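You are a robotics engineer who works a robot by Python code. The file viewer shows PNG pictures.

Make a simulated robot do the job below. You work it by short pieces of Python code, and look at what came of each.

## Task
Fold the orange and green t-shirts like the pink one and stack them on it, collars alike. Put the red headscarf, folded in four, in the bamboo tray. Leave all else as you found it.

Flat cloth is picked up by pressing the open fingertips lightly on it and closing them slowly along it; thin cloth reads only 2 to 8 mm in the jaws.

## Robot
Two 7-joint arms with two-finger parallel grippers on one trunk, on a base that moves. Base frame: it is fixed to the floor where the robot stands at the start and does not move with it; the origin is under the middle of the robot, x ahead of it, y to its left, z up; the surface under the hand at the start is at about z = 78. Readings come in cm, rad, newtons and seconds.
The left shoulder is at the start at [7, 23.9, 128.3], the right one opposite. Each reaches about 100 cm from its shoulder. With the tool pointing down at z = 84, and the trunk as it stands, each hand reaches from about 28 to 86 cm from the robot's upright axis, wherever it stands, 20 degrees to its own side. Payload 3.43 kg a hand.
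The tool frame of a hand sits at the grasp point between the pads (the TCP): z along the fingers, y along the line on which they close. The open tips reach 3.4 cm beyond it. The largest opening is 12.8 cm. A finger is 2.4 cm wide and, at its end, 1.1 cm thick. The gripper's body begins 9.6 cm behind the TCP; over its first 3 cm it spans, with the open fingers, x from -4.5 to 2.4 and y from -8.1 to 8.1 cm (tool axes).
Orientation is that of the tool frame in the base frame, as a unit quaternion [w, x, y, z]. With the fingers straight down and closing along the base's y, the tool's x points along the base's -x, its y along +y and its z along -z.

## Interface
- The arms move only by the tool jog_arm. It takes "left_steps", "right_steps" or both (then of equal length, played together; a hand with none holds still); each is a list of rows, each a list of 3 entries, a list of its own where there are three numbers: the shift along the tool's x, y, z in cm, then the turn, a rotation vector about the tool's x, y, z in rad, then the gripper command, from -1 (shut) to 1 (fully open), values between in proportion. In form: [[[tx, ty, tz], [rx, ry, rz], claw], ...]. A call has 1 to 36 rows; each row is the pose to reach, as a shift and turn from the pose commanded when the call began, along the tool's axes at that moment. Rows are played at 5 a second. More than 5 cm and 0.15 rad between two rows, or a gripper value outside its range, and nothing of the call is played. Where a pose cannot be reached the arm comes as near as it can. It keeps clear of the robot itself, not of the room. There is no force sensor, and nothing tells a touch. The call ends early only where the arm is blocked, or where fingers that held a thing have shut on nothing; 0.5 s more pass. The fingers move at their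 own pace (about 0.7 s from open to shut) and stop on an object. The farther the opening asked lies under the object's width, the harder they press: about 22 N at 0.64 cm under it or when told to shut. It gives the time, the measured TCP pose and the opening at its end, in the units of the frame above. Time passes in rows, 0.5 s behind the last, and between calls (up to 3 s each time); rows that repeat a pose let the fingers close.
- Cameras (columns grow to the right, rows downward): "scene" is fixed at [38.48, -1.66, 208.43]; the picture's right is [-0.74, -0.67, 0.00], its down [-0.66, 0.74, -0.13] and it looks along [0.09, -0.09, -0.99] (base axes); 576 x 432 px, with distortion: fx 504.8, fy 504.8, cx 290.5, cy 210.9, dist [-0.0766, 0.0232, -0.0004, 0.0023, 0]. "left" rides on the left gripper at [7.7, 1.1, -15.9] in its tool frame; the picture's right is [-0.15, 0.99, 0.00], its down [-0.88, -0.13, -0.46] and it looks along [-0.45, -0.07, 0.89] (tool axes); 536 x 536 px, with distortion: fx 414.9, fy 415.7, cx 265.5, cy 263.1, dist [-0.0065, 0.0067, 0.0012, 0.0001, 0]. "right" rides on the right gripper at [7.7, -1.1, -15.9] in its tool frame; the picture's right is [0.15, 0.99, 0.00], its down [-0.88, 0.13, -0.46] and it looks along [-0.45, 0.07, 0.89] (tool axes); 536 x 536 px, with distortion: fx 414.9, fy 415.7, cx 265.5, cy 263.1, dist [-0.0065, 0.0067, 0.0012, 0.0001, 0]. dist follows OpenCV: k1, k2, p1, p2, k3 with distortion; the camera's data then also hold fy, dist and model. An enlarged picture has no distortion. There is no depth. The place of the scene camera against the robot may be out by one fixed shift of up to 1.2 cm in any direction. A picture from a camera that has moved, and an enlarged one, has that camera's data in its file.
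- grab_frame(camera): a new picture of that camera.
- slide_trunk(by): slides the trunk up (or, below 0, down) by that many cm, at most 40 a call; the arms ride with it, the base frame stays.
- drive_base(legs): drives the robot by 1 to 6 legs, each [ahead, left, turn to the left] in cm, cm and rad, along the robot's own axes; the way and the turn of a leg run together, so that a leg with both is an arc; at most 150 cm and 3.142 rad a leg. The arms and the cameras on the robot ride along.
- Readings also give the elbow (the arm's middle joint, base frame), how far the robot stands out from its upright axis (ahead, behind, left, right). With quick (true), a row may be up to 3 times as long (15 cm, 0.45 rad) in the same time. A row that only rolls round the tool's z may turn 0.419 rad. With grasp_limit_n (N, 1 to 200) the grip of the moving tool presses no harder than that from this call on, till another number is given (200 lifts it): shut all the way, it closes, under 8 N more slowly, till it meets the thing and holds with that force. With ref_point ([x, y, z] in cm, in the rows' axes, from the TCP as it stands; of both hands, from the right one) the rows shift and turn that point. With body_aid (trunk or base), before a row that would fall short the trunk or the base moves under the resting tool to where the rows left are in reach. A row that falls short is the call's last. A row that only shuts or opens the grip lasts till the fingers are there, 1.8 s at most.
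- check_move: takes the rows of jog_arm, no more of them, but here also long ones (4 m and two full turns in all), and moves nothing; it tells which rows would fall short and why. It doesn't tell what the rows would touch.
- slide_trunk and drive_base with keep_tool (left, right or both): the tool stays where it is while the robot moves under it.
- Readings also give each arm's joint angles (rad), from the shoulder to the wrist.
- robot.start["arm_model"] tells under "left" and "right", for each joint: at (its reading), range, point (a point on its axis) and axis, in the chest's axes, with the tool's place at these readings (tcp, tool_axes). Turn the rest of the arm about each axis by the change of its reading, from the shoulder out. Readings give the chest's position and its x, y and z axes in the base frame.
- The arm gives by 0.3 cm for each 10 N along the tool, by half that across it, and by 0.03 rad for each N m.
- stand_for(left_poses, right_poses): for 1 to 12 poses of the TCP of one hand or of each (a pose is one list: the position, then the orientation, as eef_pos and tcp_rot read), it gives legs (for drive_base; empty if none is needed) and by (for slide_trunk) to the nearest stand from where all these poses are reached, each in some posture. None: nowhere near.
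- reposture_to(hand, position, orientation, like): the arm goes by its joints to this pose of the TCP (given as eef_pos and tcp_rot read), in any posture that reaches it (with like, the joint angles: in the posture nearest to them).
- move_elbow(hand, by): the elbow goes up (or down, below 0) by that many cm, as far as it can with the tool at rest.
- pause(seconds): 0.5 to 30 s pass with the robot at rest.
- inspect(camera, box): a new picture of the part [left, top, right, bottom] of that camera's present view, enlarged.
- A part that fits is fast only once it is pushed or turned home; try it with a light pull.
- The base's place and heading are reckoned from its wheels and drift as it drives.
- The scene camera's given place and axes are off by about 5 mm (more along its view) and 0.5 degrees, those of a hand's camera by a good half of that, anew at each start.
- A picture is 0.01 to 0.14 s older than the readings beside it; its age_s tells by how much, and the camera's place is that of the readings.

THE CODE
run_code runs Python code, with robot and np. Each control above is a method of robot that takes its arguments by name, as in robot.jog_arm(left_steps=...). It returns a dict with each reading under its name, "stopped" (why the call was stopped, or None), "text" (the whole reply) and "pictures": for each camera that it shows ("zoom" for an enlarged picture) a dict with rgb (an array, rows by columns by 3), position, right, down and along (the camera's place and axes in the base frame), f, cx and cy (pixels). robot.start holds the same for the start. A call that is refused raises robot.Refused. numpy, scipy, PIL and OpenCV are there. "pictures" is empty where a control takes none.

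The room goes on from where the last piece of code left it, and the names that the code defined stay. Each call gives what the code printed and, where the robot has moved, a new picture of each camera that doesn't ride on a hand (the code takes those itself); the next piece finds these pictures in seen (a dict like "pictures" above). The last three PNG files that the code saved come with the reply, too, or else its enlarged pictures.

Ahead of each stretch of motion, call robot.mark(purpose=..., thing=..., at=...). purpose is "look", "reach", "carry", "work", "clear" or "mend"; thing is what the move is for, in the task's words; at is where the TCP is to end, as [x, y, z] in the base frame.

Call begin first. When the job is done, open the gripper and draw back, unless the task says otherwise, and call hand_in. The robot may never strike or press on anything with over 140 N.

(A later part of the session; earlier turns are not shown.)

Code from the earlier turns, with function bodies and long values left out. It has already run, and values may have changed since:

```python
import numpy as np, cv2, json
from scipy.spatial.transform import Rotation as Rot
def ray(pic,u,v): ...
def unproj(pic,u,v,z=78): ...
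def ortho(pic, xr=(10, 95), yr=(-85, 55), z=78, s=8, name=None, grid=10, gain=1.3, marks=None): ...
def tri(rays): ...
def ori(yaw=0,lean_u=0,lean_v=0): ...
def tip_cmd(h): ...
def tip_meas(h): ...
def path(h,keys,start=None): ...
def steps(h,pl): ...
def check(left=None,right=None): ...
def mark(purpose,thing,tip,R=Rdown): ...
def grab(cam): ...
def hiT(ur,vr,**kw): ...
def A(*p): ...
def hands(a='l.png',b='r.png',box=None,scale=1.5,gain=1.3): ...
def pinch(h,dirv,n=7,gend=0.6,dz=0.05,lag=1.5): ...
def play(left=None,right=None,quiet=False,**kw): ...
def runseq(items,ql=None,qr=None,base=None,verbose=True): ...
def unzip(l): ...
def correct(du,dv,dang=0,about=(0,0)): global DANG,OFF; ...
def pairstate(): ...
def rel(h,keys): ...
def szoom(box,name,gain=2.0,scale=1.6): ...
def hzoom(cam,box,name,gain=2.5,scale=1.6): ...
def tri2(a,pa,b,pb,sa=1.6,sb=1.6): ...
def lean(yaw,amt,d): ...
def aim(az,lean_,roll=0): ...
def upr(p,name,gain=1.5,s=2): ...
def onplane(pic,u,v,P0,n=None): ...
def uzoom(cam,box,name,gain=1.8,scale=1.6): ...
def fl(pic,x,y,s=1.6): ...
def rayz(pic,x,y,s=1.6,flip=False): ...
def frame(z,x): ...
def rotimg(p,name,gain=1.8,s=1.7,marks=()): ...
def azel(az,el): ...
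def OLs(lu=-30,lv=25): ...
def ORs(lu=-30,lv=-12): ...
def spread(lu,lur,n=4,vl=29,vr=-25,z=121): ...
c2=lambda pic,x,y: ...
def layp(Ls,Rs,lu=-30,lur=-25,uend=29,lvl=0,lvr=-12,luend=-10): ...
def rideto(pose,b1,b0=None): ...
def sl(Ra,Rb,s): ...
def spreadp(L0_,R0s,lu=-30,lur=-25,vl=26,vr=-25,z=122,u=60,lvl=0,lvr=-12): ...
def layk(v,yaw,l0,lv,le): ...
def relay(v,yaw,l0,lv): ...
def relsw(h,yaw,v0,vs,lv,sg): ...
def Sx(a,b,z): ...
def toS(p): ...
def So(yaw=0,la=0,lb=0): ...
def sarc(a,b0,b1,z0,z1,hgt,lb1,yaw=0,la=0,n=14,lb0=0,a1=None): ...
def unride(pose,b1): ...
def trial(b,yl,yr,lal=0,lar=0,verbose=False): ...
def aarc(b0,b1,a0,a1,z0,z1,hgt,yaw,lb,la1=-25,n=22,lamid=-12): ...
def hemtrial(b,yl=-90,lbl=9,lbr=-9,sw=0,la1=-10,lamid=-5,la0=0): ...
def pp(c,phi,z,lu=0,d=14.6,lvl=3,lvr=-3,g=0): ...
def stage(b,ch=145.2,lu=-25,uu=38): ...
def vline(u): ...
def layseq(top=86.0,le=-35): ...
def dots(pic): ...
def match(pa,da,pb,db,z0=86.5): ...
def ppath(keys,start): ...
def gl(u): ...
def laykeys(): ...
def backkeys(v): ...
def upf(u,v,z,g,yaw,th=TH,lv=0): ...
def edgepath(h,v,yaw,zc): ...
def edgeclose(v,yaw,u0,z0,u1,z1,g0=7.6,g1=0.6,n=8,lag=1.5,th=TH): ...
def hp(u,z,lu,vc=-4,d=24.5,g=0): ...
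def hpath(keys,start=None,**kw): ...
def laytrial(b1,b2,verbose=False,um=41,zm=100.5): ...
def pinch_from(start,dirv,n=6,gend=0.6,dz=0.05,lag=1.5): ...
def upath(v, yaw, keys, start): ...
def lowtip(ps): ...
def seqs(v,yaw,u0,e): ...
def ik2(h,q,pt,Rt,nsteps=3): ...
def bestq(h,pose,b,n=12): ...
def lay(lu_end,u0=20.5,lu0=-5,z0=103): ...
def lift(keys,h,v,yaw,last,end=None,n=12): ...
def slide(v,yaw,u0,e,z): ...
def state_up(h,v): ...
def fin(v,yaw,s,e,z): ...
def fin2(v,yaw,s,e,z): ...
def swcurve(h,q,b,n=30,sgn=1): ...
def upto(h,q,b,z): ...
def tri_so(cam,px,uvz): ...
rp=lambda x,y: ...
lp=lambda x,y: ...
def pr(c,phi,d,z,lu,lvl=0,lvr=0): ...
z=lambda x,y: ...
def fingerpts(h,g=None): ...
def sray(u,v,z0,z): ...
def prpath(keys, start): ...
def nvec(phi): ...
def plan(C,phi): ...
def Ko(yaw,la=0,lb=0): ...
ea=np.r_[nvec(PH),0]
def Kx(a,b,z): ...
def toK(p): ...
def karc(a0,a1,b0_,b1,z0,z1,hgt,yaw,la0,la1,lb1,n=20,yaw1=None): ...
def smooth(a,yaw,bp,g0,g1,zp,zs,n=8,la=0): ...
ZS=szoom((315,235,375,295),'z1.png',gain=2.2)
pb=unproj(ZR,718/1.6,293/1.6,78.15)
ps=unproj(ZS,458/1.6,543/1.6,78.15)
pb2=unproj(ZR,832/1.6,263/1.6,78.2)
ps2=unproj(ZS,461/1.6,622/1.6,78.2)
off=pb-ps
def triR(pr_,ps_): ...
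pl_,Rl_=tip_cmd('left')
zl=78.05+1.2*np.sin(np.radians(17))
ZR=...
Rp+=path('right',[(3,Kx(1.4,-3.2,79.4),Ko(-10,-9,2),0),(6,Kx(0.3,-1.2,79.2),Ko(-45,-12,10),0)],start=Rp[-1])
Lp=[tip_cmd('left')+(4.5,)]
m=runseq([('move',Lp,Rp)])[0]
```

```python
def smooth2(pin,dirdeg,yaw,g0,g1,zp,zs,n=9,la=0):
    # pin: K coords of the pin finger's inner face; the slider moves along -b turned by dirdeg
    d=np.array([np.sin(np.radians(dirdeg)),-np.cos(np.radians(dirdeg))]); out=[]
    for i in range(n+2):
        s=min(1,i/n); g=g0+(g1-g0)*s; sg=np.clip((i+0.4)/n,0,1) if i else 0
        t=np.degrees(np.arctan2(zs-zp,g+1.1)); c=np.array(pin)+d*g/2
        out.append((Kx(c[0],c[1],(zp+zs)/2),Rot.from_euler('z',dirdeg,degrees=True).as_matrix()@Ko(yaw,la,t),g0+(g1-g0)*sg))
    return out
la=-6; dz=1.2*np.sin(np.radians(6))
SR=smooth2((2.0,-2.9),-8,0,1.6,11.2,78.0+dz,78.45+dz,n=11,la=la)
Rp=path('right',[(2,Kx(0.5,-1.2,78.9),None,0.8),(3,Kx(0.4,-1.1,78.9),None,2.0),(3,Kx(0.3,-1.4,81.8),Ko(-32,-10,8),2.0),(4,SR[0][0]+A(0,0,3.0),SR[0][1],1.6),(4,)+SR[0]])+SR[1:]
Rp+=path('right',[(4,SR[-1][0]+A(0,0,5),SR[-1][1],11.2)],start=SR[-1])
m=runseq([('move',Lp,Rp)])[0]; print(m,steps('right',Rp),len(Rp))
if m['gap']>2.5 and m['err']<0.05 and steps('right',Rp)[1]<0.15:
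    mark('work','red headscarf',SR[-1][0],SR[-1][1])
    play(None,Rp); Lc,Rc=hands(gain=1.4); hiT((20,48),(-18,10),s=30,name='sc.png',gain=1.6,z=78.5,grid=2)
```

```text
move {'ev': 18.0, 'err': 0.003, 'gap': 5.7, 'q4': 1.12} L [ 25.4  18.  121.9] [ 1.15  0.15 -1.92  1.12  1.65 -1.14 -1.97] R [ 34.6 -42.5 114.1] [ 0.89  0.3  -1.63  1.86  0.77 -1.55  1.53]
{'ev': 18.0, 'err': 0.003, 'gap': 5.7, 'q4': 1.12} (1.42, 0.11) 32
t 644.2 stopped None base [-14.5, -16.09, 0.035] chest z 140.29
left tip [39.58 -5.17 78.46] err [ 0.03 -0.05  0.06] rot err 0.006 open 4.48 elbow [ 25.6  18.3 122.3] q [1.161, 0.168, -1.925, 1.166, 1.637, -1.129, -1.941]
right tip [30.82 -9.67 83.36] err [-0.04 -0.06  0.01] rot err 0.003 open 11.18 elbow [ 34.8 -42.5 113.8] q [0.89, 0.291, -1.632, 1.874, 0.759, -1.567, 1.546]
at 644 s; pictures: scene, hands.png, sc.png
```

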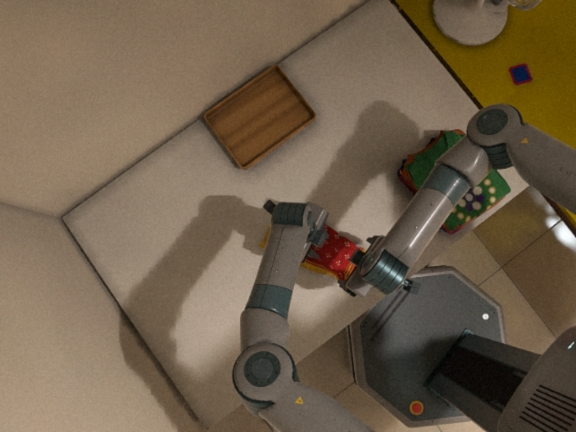

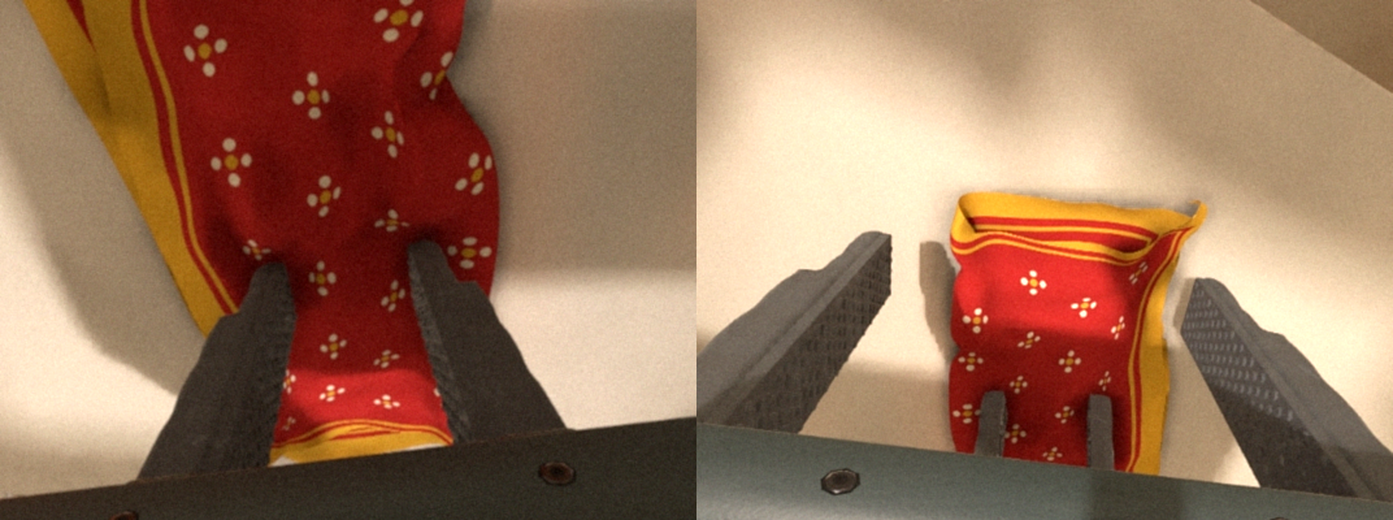

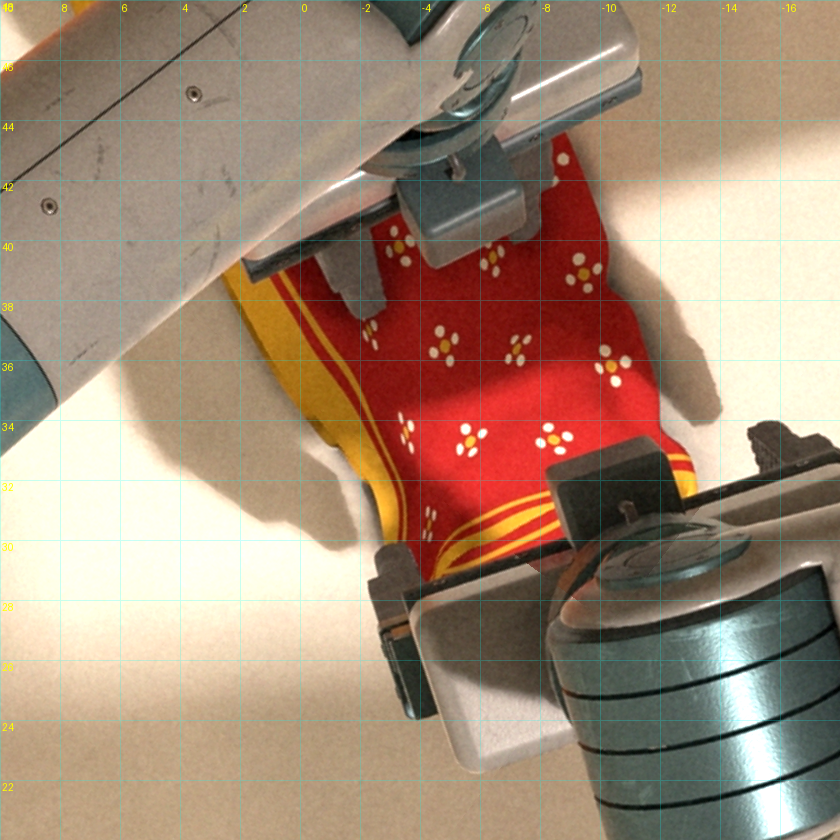

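```python
pl_,Rl_=tip_cmd('left'); pr_,Rr_=tip_cmd('right')
Lp=path('left',[(3,pl_+A(0,0,3.5),Rot.from_euler('z',8,degrees=True).as_matrix()@Rl_,4.5),(12,Kx(22.5,-6.5,85),Ko(-93,-5,0),3.4)])
Rp=path('right',[(15,A(36,-29,102),ori(45,-15,0),8)])
m=runseq([('move',Lp,Rp)])[0]; print(m,steps('left',Lp),steps('right',Rp))
print(np.array([x[0] for x in Rp]).round(0)[::2])
if m['gap']>2.5 and m['err']<0.05 and m['ev']<37:
    mark('reach','red headscarf',Kx(23,-6.5,78.1),Lp[-1][1])
    play(Lp,Rp); Lc,Rc=hands(gain=1.4); hiT((22,58),(-20,16),s=24,name='sc.png',gain=1.6,z=78.5,grid=2)
```

```text
move {'ev': 23.7, 'err': 0.173, 'gap': 7.3, 'q4': 1.17} L [ 26.3  22.1 128. ] [ 1.3   0.24 -1.95  1.31  1.31 -1.07 -0.2 ] R [ 40.9 -56.5 141.1] [ 1.63  0.68 -2.1   2.26  1.13 -1.27  1.15]
{'ev': 23.7, 'err': 0.173, 'gap': 7.3, 'q4': 1.17} (1.6, 0.118) (1.82, 0.032)
[[ 31. -11.  85.]
 [ 32. -13.  87.]
 [ 33. -16.  90.]
 [ 33. -19.  92.]
 [ 34. -21.  95.]
 [ 35. -24.  97.]
 [ 35. -26. 100.]
 [ 36. -29. 102.]]
at 644 s; pictures: none, as the robot has not moved
```

```python
Rp=path('right',[(15,A(44,-28,96),ori(40,-8,0),8)])
m=runseq([('move',Lp,Rp)])[0]; print(m,steps('left',Lp),steps('right',Rp))
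if m['gap']>2.5 and m['err']<0.05 and m['ev']<37:
    mark('reach','red headscarf',Kx(23,-6.5,78.1),Lp[-1][1])
    play(Lp,Rp); Lc,Rc=hands(gain=1.4); hiT((22,58),(-20,16),s=24,name='sc.png',gain=1.6,z=78.5,grid=2)
```

```text
move {'ev': 23.7, 'err': 0.003, 'gap': 5.6, 'q4': 1.17} L [ 26.3  22.1 128. ] [ 1.3   0.24 -1.95  1.31  1.31 -1.07 -0.2 ] R [ 36.7 -61.2 128.1] [ 1.18  0.79 -1.59  2.07  1.05 -1.45  0.88]
{'ev': 23.7, 'err': 0.003, 'gap': 5.6, 'q4': 1.17} (1.6, 0.118) (1.72, 0.025)
t 647.8 stopped None base [-14.5, -16.08, 0.035] chest z 140.3
left tip [49.07  1.53 85.13] err [ 0.04 -0.1   0.13] rot err 0.003 open 3.29 elbow [ 26.4  22.5 128.3] q [1.311, 0.257, -1.948, 1.356, 1.293, -1.075, -0.175]
right tip [ 43.98 -28.07  96.05] err [-0.02 -0.07  0.05] rot err 0.001 open 7.99 elbow [ 37.2 -61.5 128. ] q [1.185, 0.789, -1.59, 2.098, 1.042, -1.463, 0.904]
at 648 s; pictures: scene, hands.png, sc.png
```

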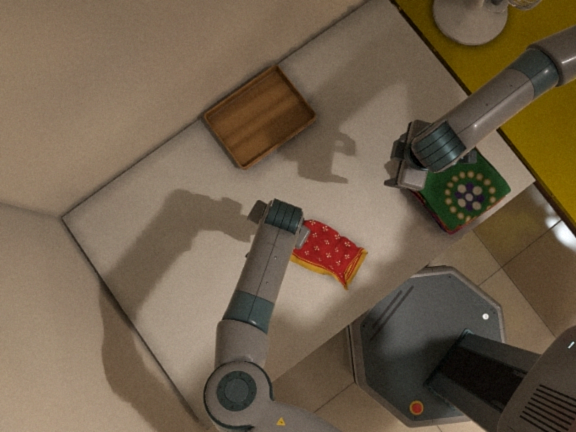

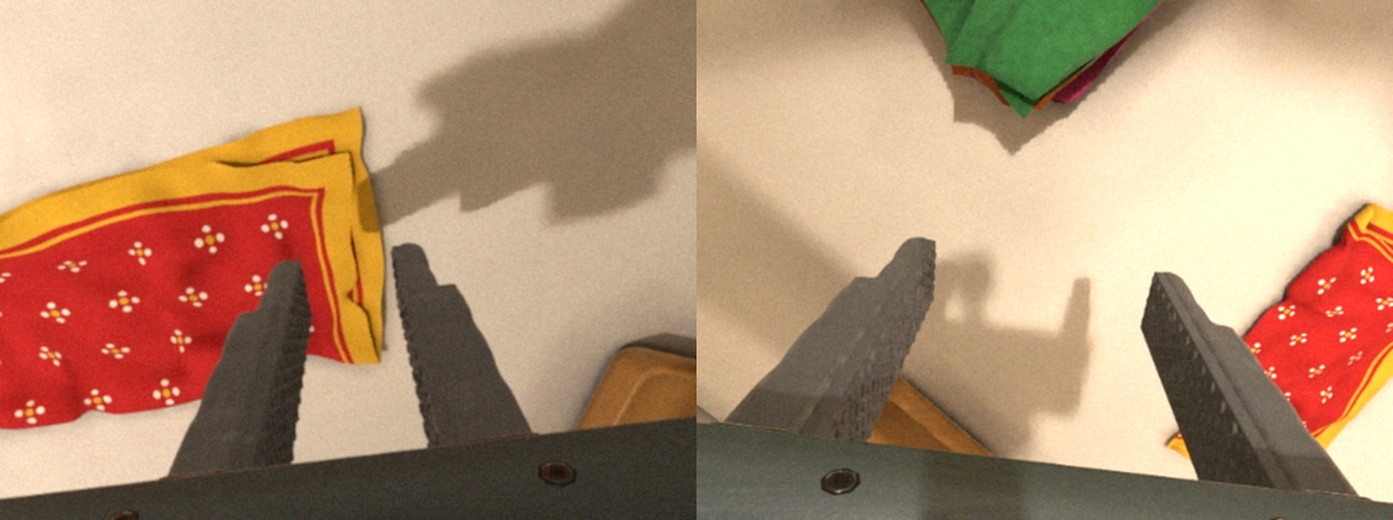

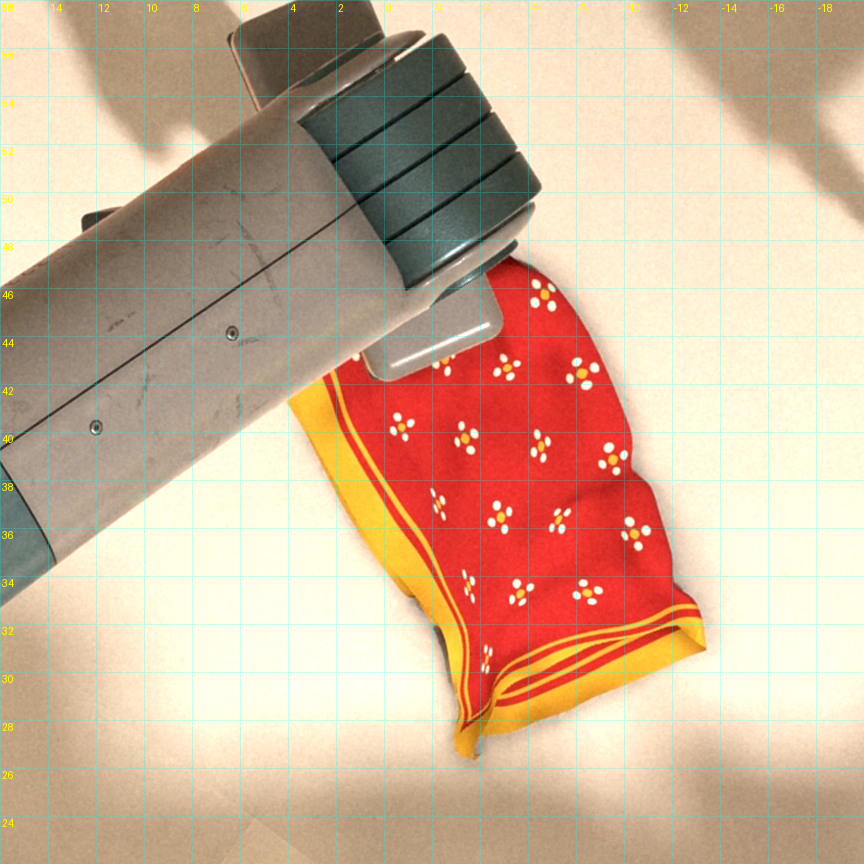

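```python
for nm,px in (('bot corner',(360,107)),('top corner',(351,153)),('bot edge',(372,200)),('bot edge',(384,280)),('top edge',(354,230)),('top edge',(360,290)),('fold corner',(381,363)),('fold notch',(200,402)),('fold',(20,428)),('open',(10,213)),('open',(200,153))):
    print(nm,toK(unproj(Lc,*lp(*px),78.3)))
print('flower scene vs left',toK((45.75,-6.65)),toK(unproj(Lc,*lp(167,392),78.8)),toK((42.45,-8.25)),toK(unproj(Lc,*lp(97,400),78.8)),toK((42.7,-5.1)),toK(unproj(Lc,*lp(115,351),78.6)))
for nm,p in (('near tip',(26.4,-3.6)),('near bot corner',(27.4,-3.9)),('near mid',(28.9,-8.6)),('near fold',(30.9,-13.4)),('open',(33,-1)),('open',(41.3,4)),('fold',(38,-11)),('fold',(44,-8.7))): print(nm,toK(p))
ortho(Lc,(36,58),(-12,12),z=78.3,s=36,name='z2.png',grid=2,gain=1.5);
```

```text
bot corner [25.03 -0.68]
top corner [24.25 -2.52]
bot edge [24.82 -4.86]
bot edge [24.7  -9.03]
top edge [23.68 -6.11]
top edge [23.38 -9.28]
fold corner [ 23.71 -13.81]
fold notch [ 13.34 -13.73]
fold [  3.34 -12.85]
open [ 8.23 -1.75]
open [17.5  -1.06]
flower scene vs left [ 15.87 -12.44] [ 12.02 -12.4 ] [ 12.2 -12.4] [  8.3  -11.94] [13.83 -9.69] [10.23 -9.48]
near tip [-0.09 -1.07]
near bot corner [ 0.67 -1.79]
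near mid [-0.08 -6.66]
near fold [ -0.43 -11.85]
open [ 6.98 -1.69]
open [16.64 -0.92]
fold [  6.99 -12.87]
fold [ 13.39 -13.49]
at 648 s; pictures: z2.png
```

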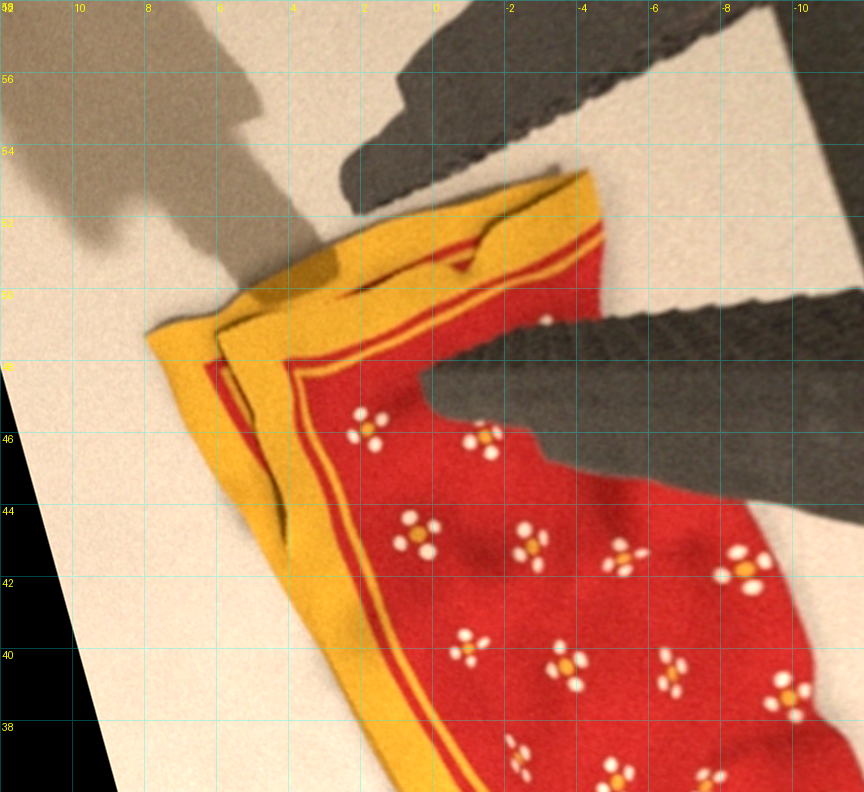

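```python
def Kr(yaw,la=0,rot=0): return Rot.from_euler('z',rot,degrees=True).as_matrix()@Ko(yaw,la,0)
Rg=Kr(-90,-2,-5); gp=Kx(23.15,-7.2,78.05)
Lp=path('left',[(3,gp+A(0,0,3),Rg,2.6),(5,gp,Rg,2.6)])
d_in=-(Rot.from_euler('z',-5,degrees=True).as_matrix()@ea)
play(Lp,None); ZL=hzoom('left',(150,100,390,340),'z1.png',gain=1.6)
Lp=pinch('left',d_in,n=7,gend=0.5,dz=0.06,lag=1.2)
mark('work','red headscarf',Kx(2.6,-6.5,79.3),Kr(-90,-30,-1))
play(Lp,None); ZL=hzoom('left',(150,100,390,340),'z2.png',gain=1.6)
```

```text
t 649.8 stopped None base [-14.5, -16.09, 0.035] chest z 140.31
left tip [49.99  1.17 78.2 ] err [ 0.06 -0.12  0.15] rot err 0.006 open 2.59 elbow [ 25.9  18.6 123.1] q [1.183, 0.173, -1.923, 1.086, 1.346, -1.019, -0.391]
right tip [ 43.97 -28.09  96.04] err [-0.03 -0.09  0.04] rot err 0.003 open 7.99 elbow [ 37.2 -61.5 128. ] q [1.185, 0.789, -1.59, 2.098, 1.042, -1.463, 0.906]
t 653.4 stopped None base [-14.5, -16.09, 0.035] chest z 140.27
left tip [49.01  0.81 78.17] err [ 0.06 -0.09  0.06] rot err 0.004 open 0.0 elbow [ 26.   19.  123.5] q [1.196, 0.18, -1.953, 1.131, 1.346, -1.009, -0.351]
right tip [ 43.99 -28.09  96.03] err [-0.01 -0.09  0.03] rot err 0.003 open 7.99 elbow [ 37.2 -61.5 128. ] q [1.185, 0.789, -1.59, 2.098, 1.042, -1.463, 0.906]
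at 653 s; pictures: scene, z1.png, z2.png
```

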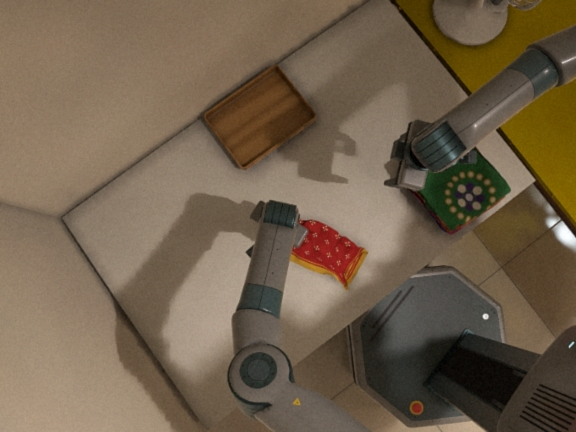

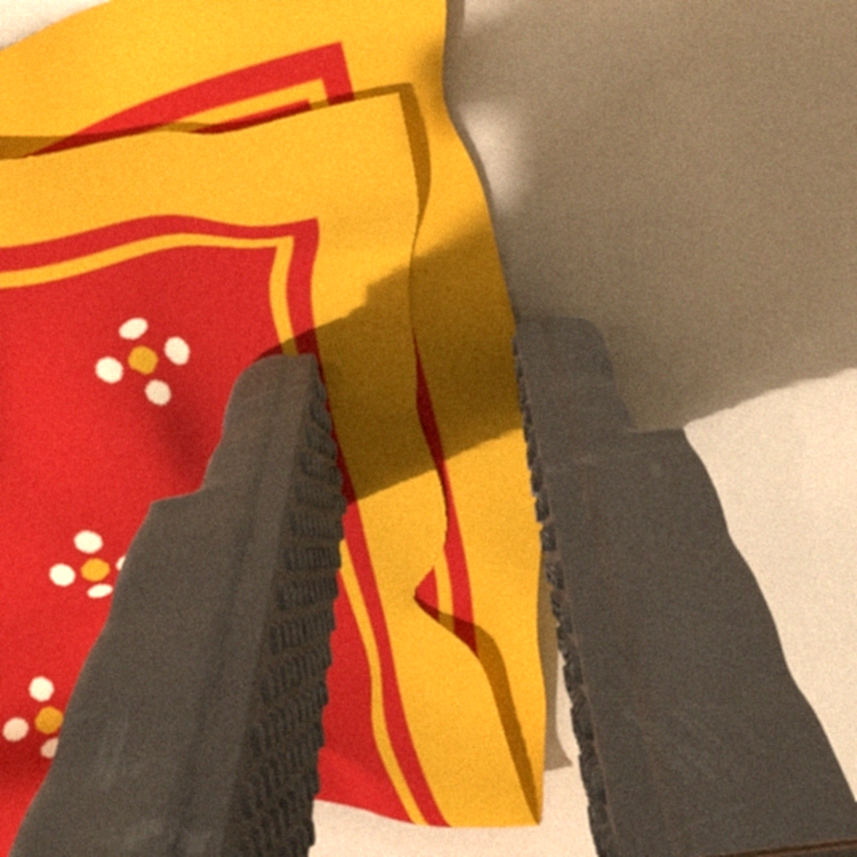

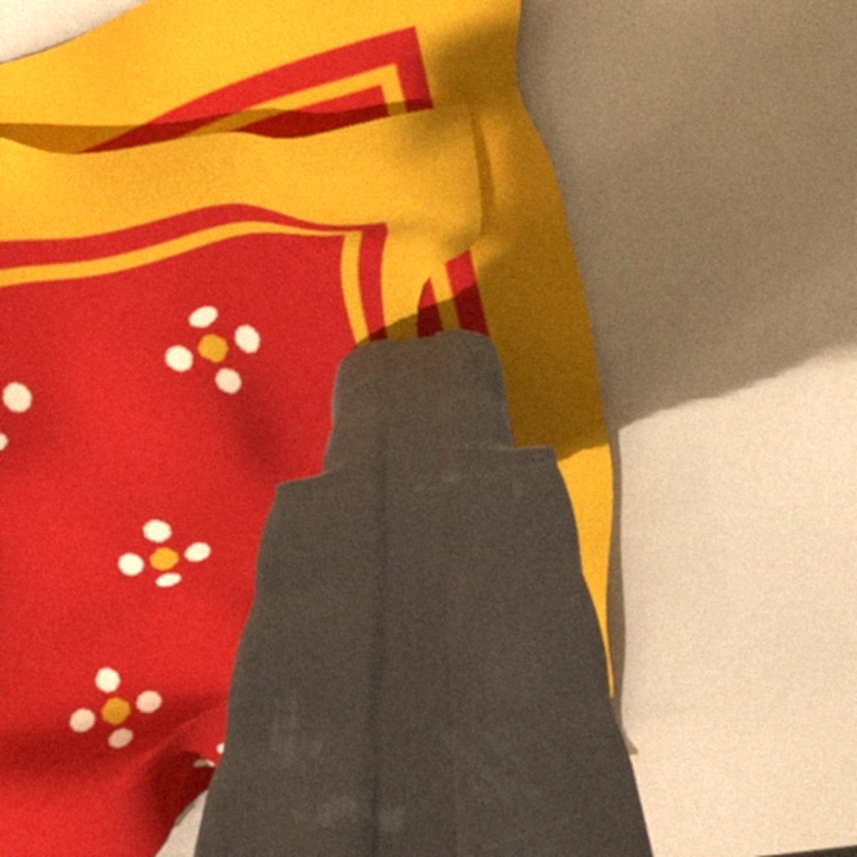

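```python
pl_,Rl_=tip_cmd('left')
Rg=Kr(-90,2,-5)
Lp=path('left',[(2,pl_+A(0,0,1.0),Rl_,0.3),(4,Kx(22.5,-7.0,80.6),Rg,3.4)])
mark('mend','red headscarf',Kx(22.5,-7.0,78.0),Rg)
play(Lp,None); ZL=hzoom('left',(150,80,410,340),'z1.png',gain=1.6); Lc=grab('left'); ortho(Lc,(42,56),(-6,10),z=78.3,s=50,name='z2.png',grid=1,gain=1.5);
```

```text
t 655.2 stopped None base [-14.5, -16.09, 0.035] chest z 140.27
left tip [49.33  1.19 80.71] err [0.07 0.01 0.11] rot err 0.001 open 3.4 elbow [ 26.3  19.4 124.6] q [1.22, 0.188, -1.904, 1.105, 1.445, -1.08, -0.449]
right tip [ 43.99 -28.1   96.03] err [-0.01 -0.1   0.03] rot err 0.003 open 7.99 elbow [ 37.2 -61.5 128. ] q [1.185, 0.789, -1.59, 2.098, 1.042, -1.463, 0.906]
at 655 s; pictures: scene, z1.png, z2.png
```

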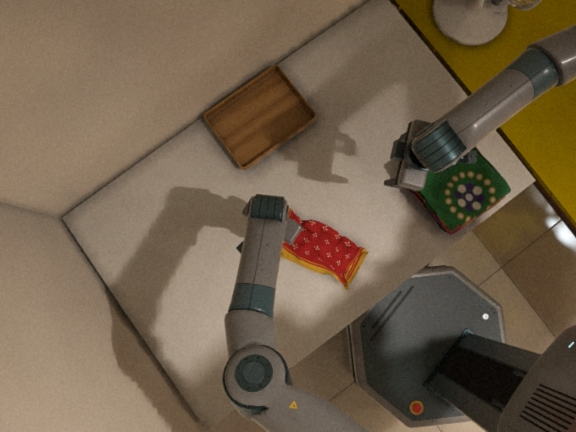

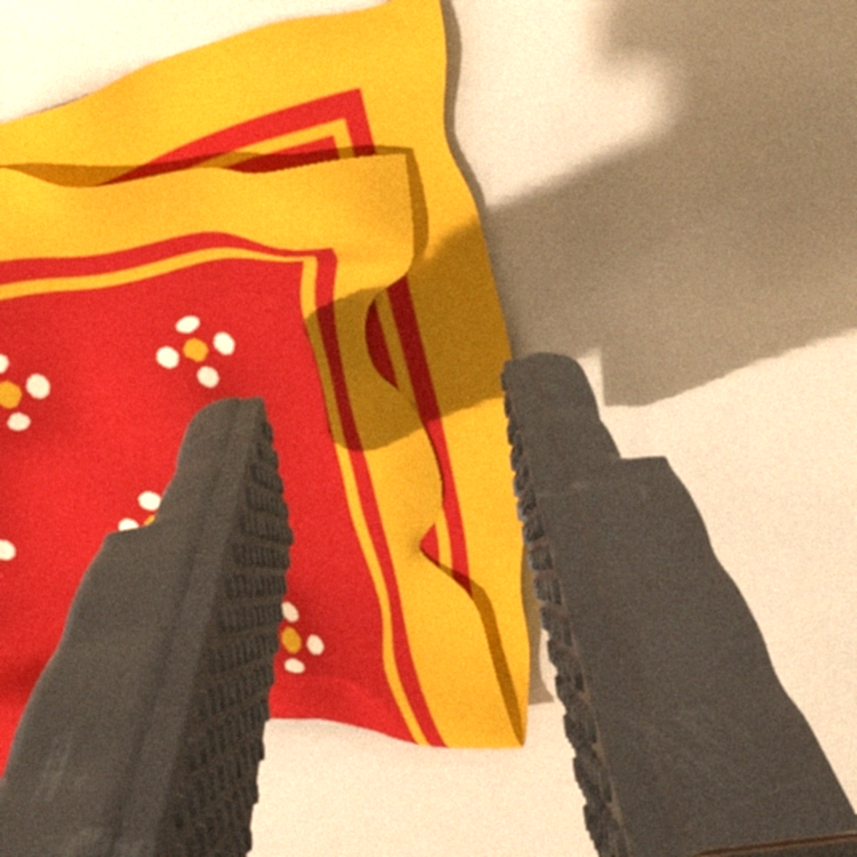

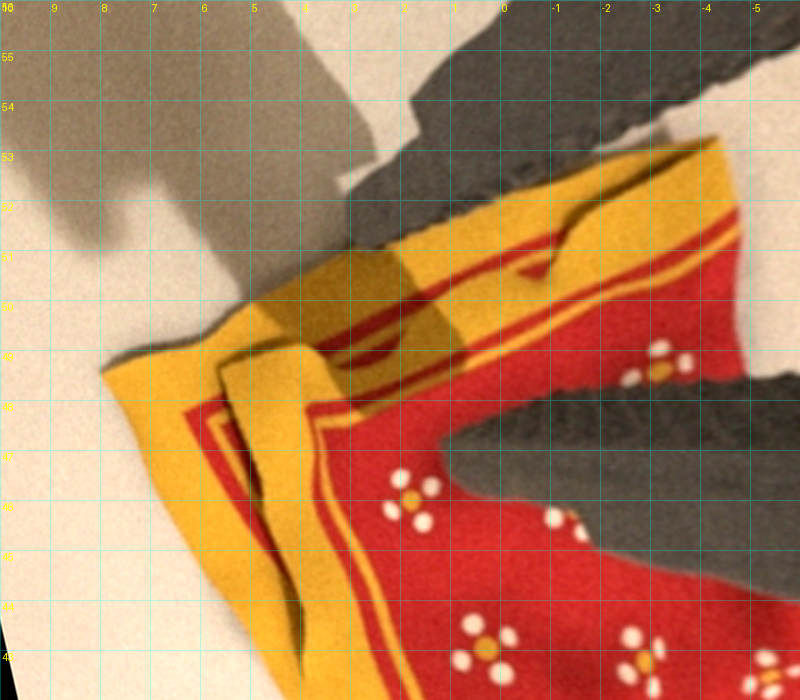

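```python
Rg=Kr(-90,2.2,-5); gp=Kx(22.1,-7.2,78.0)
Lp=path('left',[(5,gp,Rg,3.3)])
Lp+=pinch_from(Lp[-1],d_in) if False else []
play(Lp,None,quiet=True); print(tip_meas('left')[0])
Lp=pinch('left',d_in,n=8,gend=0.6,dz=0.05,lag=1.2)
play(Lp,None); ZL=hzoom('left',(130,80,410,360),'z2.png',gain=1.6)
```

```text
[49.06  0.8  78.14]
t 660.2 stopped None base [-14.5, -16.09, 0.035] chest z 140.27
left tip [47.81  0.29 78.12] err [ 0.07 -0.03  0.07] rot err 0.007 open 0.19 elbow [ 25.7  18.8 122.9] q [1.176, 0.18, -1.909, 1.105, 1.401, -1.054, -0.415]
right tip [ 43.99 -28.08  96.03] err [-0.01 -0.08  0.03] rot err 0.003 open 7.99 elbow [ 37.2 -61.5 128. ] q [1.185, 0.789, -1.59, 2.098, 1.042, -1.463, 0.906]
at 660 s; pictures: scene, z2.png
```

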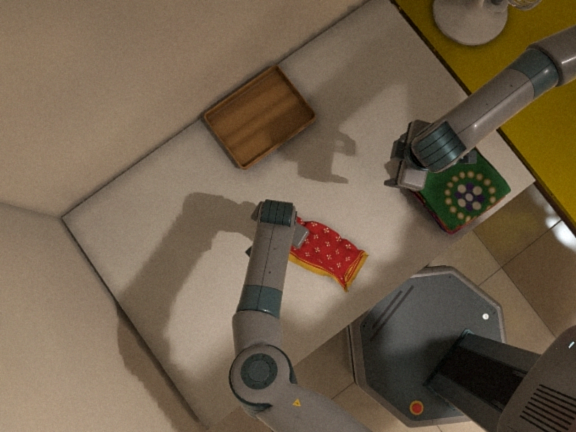

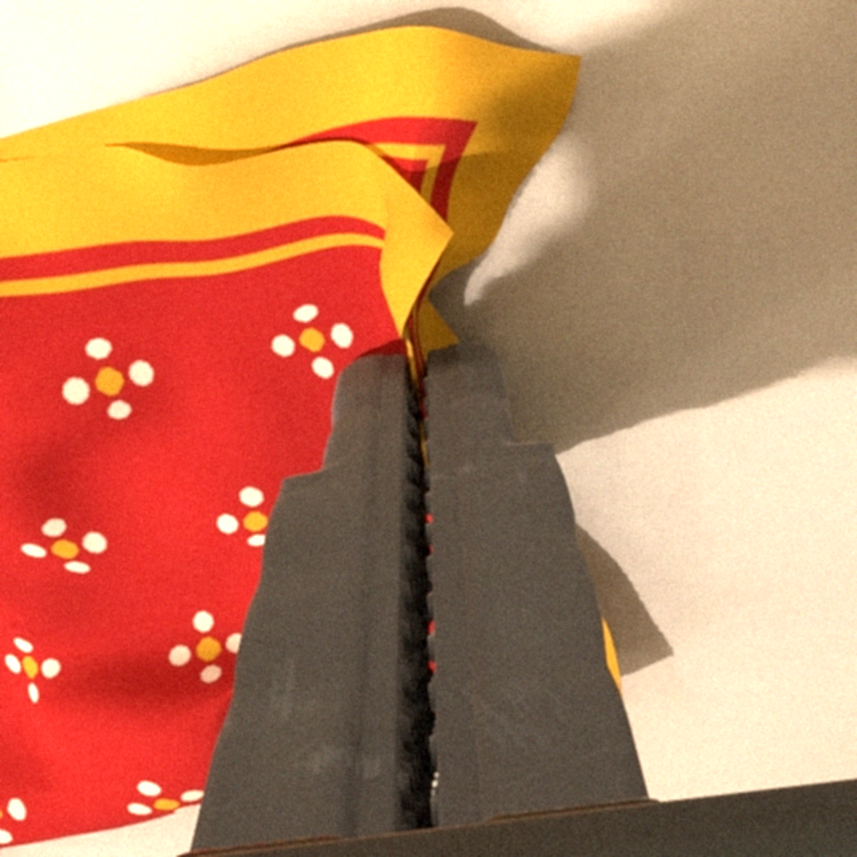

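```python
k0=toK(tip_cmd('left')[0]); print(k0)
def arc2(a0,a1,b0_,b1,z0,z1,hgt,la0,la1,r0,r1,n=18):
    out=[]
    for i in range(1,n+1):
        s=i/n; s=0.5*s+0.5*(3*s*s-2*s**3); an=np.pi*s; w=(1-np.cos(an))/2; w=0.65*w+0.35*s
        out.append((Kx(a0+(a1-a0)*w,b0_+(b1-b0_)*w,z0+hgt*np.sin(an)+(z1-z0)*s),Kr(-90,la0+(la1-la0)*min(1,s*1.2),r0+(r1-r0)*s),0))
    return out
LA=arc2(k0[0],3.6,k0[1],-6.6,78.1,79.8,7.2,2,-42,-5,-2)
m=runseq([('move',LA,[tip_cmd('right')+(8,)])])[0]; print(steps('left',LA)); check(LA,None)
if m['ev']<37 and m['err']<0.05:
    mark('work','red headscarf',LA[-1][0],LA[-1][1])
    play(LA,None); Lc,Rc=hands(gain=1.4); hiT((20,50),(-18,12),s=28,name='sc.png',gain=1.6,z=79,grid=2)
```

```text
[20.76 -7.08]
move {'ev': 23.0, 'err': 0.001, 'gap': 10.6, 'q4': 1.13} L [ 23.1  14.3 116.1] [ 1.02  0.07 -2.27  1.83  0.26 -1.68  0.85] R [ 36.7 -61.2 128.2] [ 1.18  0.79 -1.59  2.07  1.05 -1.44  0.88]
(1.83, 0.064)
every row is in reach {'left': (1.83, 0.064)}
t 664.2 stopped None base [-14.5, -16.09, 0.035] chest z 140.35
left tip [32.2  -6.99 79.91] err [ 0.03 -0.09  0.11] rot err 0.003 open 0.19 elbow [ 23.   14.4 115.9] q [1.014, 0.08, -2.262, 1.848, 0.244, -1.696, 0.845]
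right tip [ 43.98 -28.1   96.03] err [-0.02 -0.1   0.03] rot err 0.003 open 7.99 elbow [ 37.1 -61.4 128. ] q [1.183, 0.787, -1.59, 2.094, 1.042, -1.461, 0.904]
at 665 s; pictures: scene, hands.png, sc.png
```

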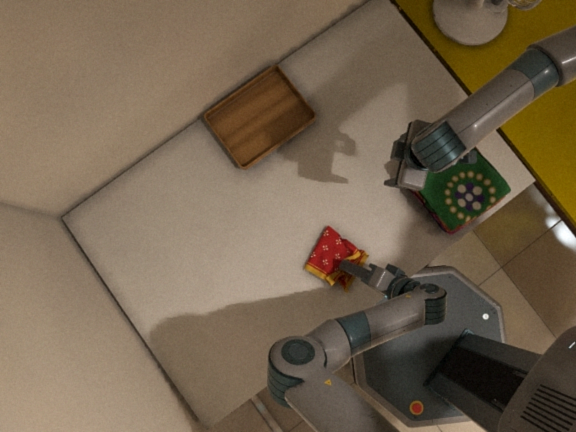

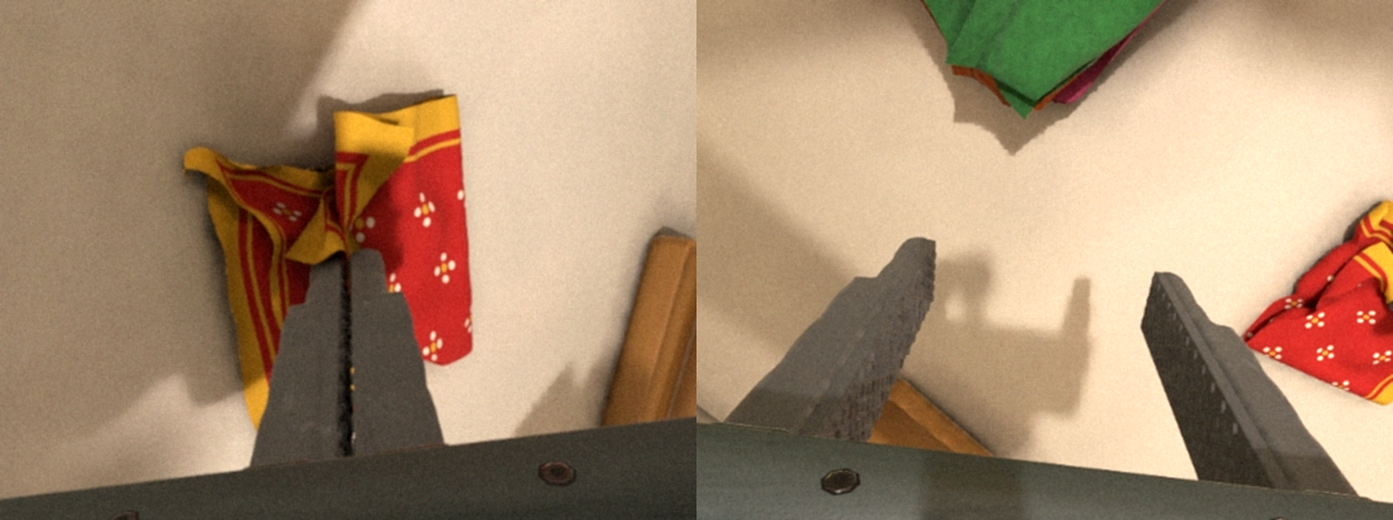

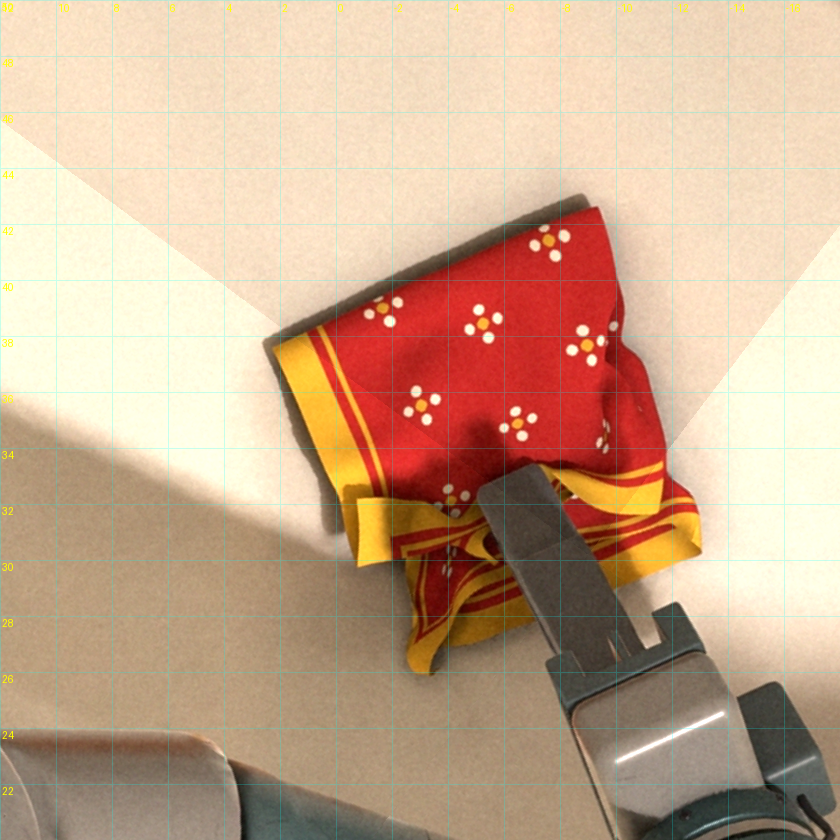

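```python
Rf=Kr(-90,-42,-2)
Lp=path('left',[(3,Kx(2.4,-6.7,79.6),Rf,0),(4,Kx(1.0,-6.7,79.9),Rf,2.0),(3,Kx(-0.8,-6.7,80.2),Rf,2.0),(5,Kx(-1.5,-6.2,86.5),Kr(-90,-25,-2),2.6)])
m=runseq([('move',Lp,[tip_cmd('right')+(8,)])])[0]; print(steps('left',Lp))
mark('clear','red headscarf',Lp[-1][0],Lp[-1][1])
play(Lp,None); Lc,Rc=hands(gain=1.4); hiT((20,50),(-18,12),s=28,name='sc.png',gain=1.6,z=79,grid=2)
```

```text
move {'ev': 18.2, 'err': 0.001, 'gap': 14.1, 'q4': 1.83} L [ 24.4  18.2 120.1] [ 1.11  0.16 -2.07  2.09  0.56 -1.66  0.75] R [ 36.7 -61.2 128.2] [ 1.18  0.79 -1.59  2.07  1.05 -1.44  0.88]
(2.0, 0.059)
t 668.1 stopped None base [-14.5, -16.09, 0.035] chest z 140.35
left tip [27.41 -8.85 86.61] err [-0.01 -0.03  0.11] rot err 0.002 open 2.67 elbow [ 24.7  18.  120.3] q [1.121, 0.161, -2.086, 2.114, 0.555, -1.667, 0.775]
right tip [ 44.   -28.12  96.02] err [-0.   -0.12  0.02] rot err 0.003 open 7.99 elbow [ 37.1 -61.4 128. ] q [1.183, 0.787, -1.59, 2.094, 1.042, -1.461, 0.904]
at 668 s; pictures: scene, hands.png, sc.png
```

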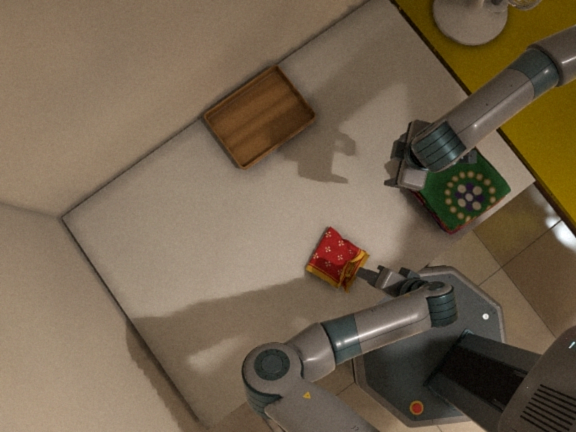

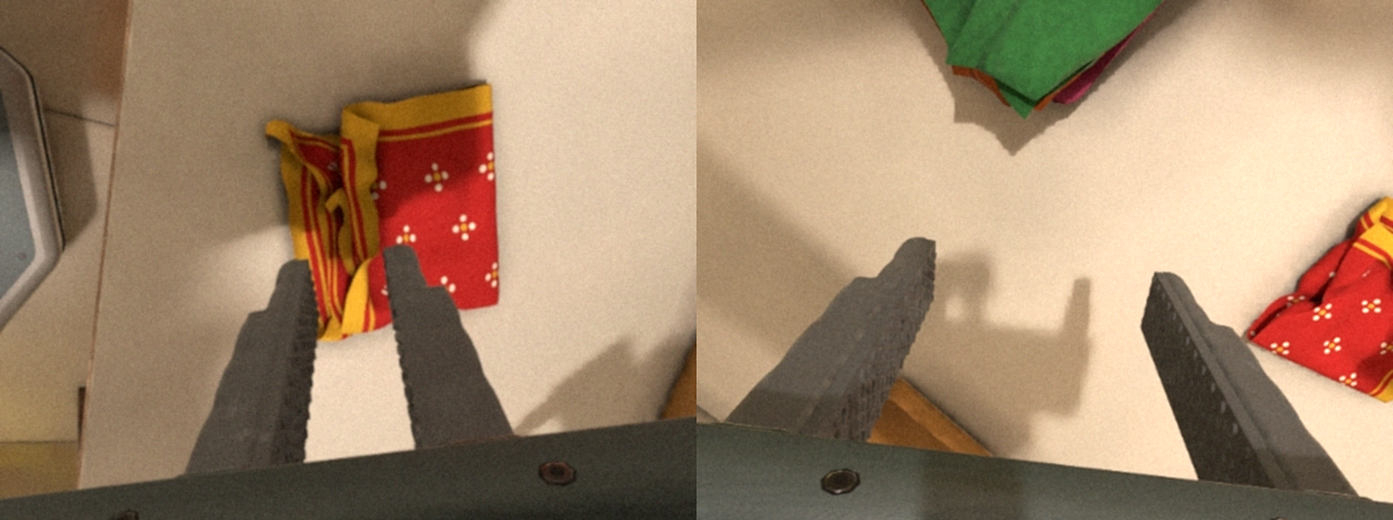

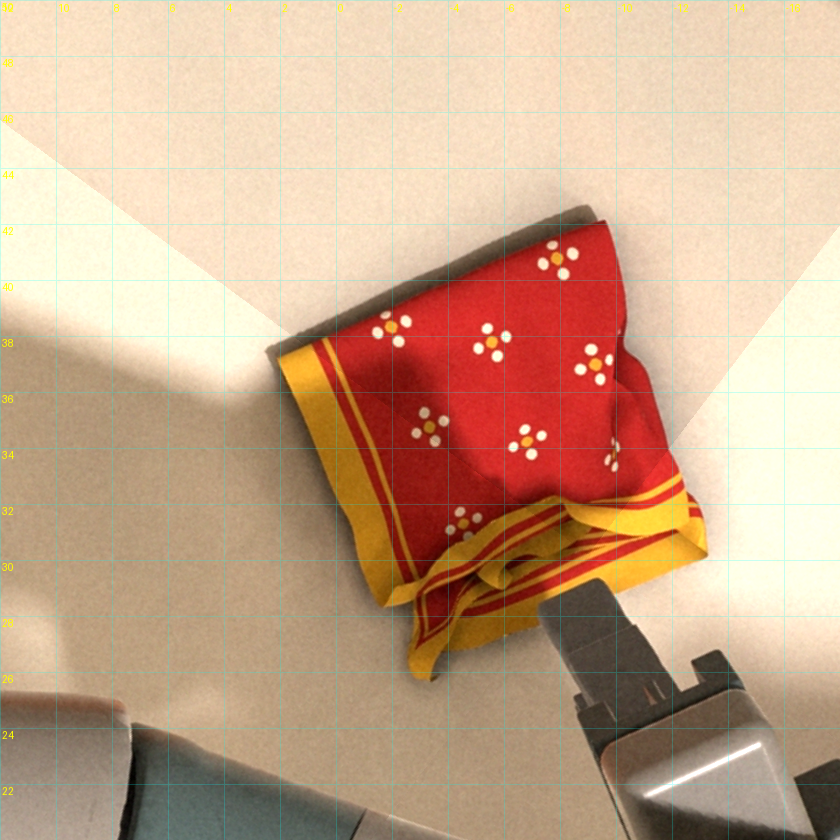

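```python
ZL=hzoom('left',(190,50,410,270),'z1.png',gain=1.9); ZS=szoom((298,222,378,302),'z2.png',gain=2.2)
Sc=grab('scene')
for nm,px,uv in (('flower',(436,177),(34.75,-3.3)),('flower',(464,227),(34.25,-6.8)),('flower',(406,238),(31.3,-4.5)),('fold L',(490,83),(37.2,2.0)),('fold R',(498,303),(42.1,-9.6)),('corner',(342,110),(28.4,-1.7)),('tip2',(268,123),(25.8,-3.3))):
    P,res=tri_so(Lc,lp(*px),uv+(79,)); print(nm,toK(P),P[2],res)
for p in [(378,125),(376,160),(378,200),(380,245),(342,140),(345,180),(352,230)]:
    print(p,[tuple(toK(unproj(Lc,*lp(*p),z))) for z in (79,80,81)])
print([tuple(toK(p)) for p in ((28.4,-1.7),(29.2,-2.8),(30.5,-3.8),(31.6,-5.8),(32.3,-7.9))],[tuple(toK(p)) for p in ((28.7,-2.6),(29.5,-4.3),(30.6,-5.9),(31.4,-7.7))])
```

```text
flower [ 7.53 -4.59] 79.71 [0.1, 0.1]
flower [ 6.01 -6.68] 83.83 [0.42, 0.42]
flower [ 3.71 -4.92] 83.42 [1.21, 1.21]
fold L [12.07 -0.9 ] 78.75 [0.01, 0.01]
fold R [ 11.27 -13.44] 79.47 [0.06, 0.06]
corner [ 2.63 -0.32] 80.05 [0.08, 0.08]
tip2 [-0.53 -0.44] 78.53 [0.11, 0.11]
(378, 125) [(np.float64(4.9), np.float64(-1.55)), (np.float64(4.39), np.float64(-1.42)), (np.float64(3.87), np.float64(-1.29))]
(376, 160) [(np.float64(4.51), np.float64(-3.16)), (np.float64(4.0), np.float64(-2.97)), (np.float64(3.5), np.float64(-2.78))]
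(378, 200) [(np.float64(4.28), np.float64(-5.17)), (np.float64(3.78), np.float64(-4.9)), (np.float64(3.29), np.float64(-4.63))]
(380, 245) [(np.float64(3.99), np.float64(-7.57)), (np.float64(3.5), np.float64(-7.21)), (np.float64(3.02), np.float64(-6.84))]
(342, 140) [(np.float64(2.83), np.float64(-1.81)), (np.float64(2.4), np.float64(-1.67)), (np.float64(1.96), np.float64(-1.53))]
(345, 180) [(np.float64(2.62), np.float64(-3.71)), (np.float64(2.19), np.float64(-3.49)), (np.float64(1.76), np.float64(-3.28))]
(352, 230) [(np.float64(2.51), np.float64(-6.29)), (np.float64(2.09), np.float64(-5.98)), (np.float64(1.66), np.float64(-5.67))]
[(np.float64(2.55), np.float64(-0.27)), (np.float64(2.77), np.float64(-1.61)), (np.float64(3.49), np.float64(-3.08)), (np.float64(3.58), np.float64(-5.36)), (np.float64(3.27), np.float64(-7.55))] [(np.float64(2.42), np.float64(-1.2)), (np.float64(2.37), np.float64(-3.08)), (np.float64(2.64), np.float64(-5.01)), (np.float64(2.56), np.float64(-6.97))]
at 668 s; pictures: z1.png, z2.png
```

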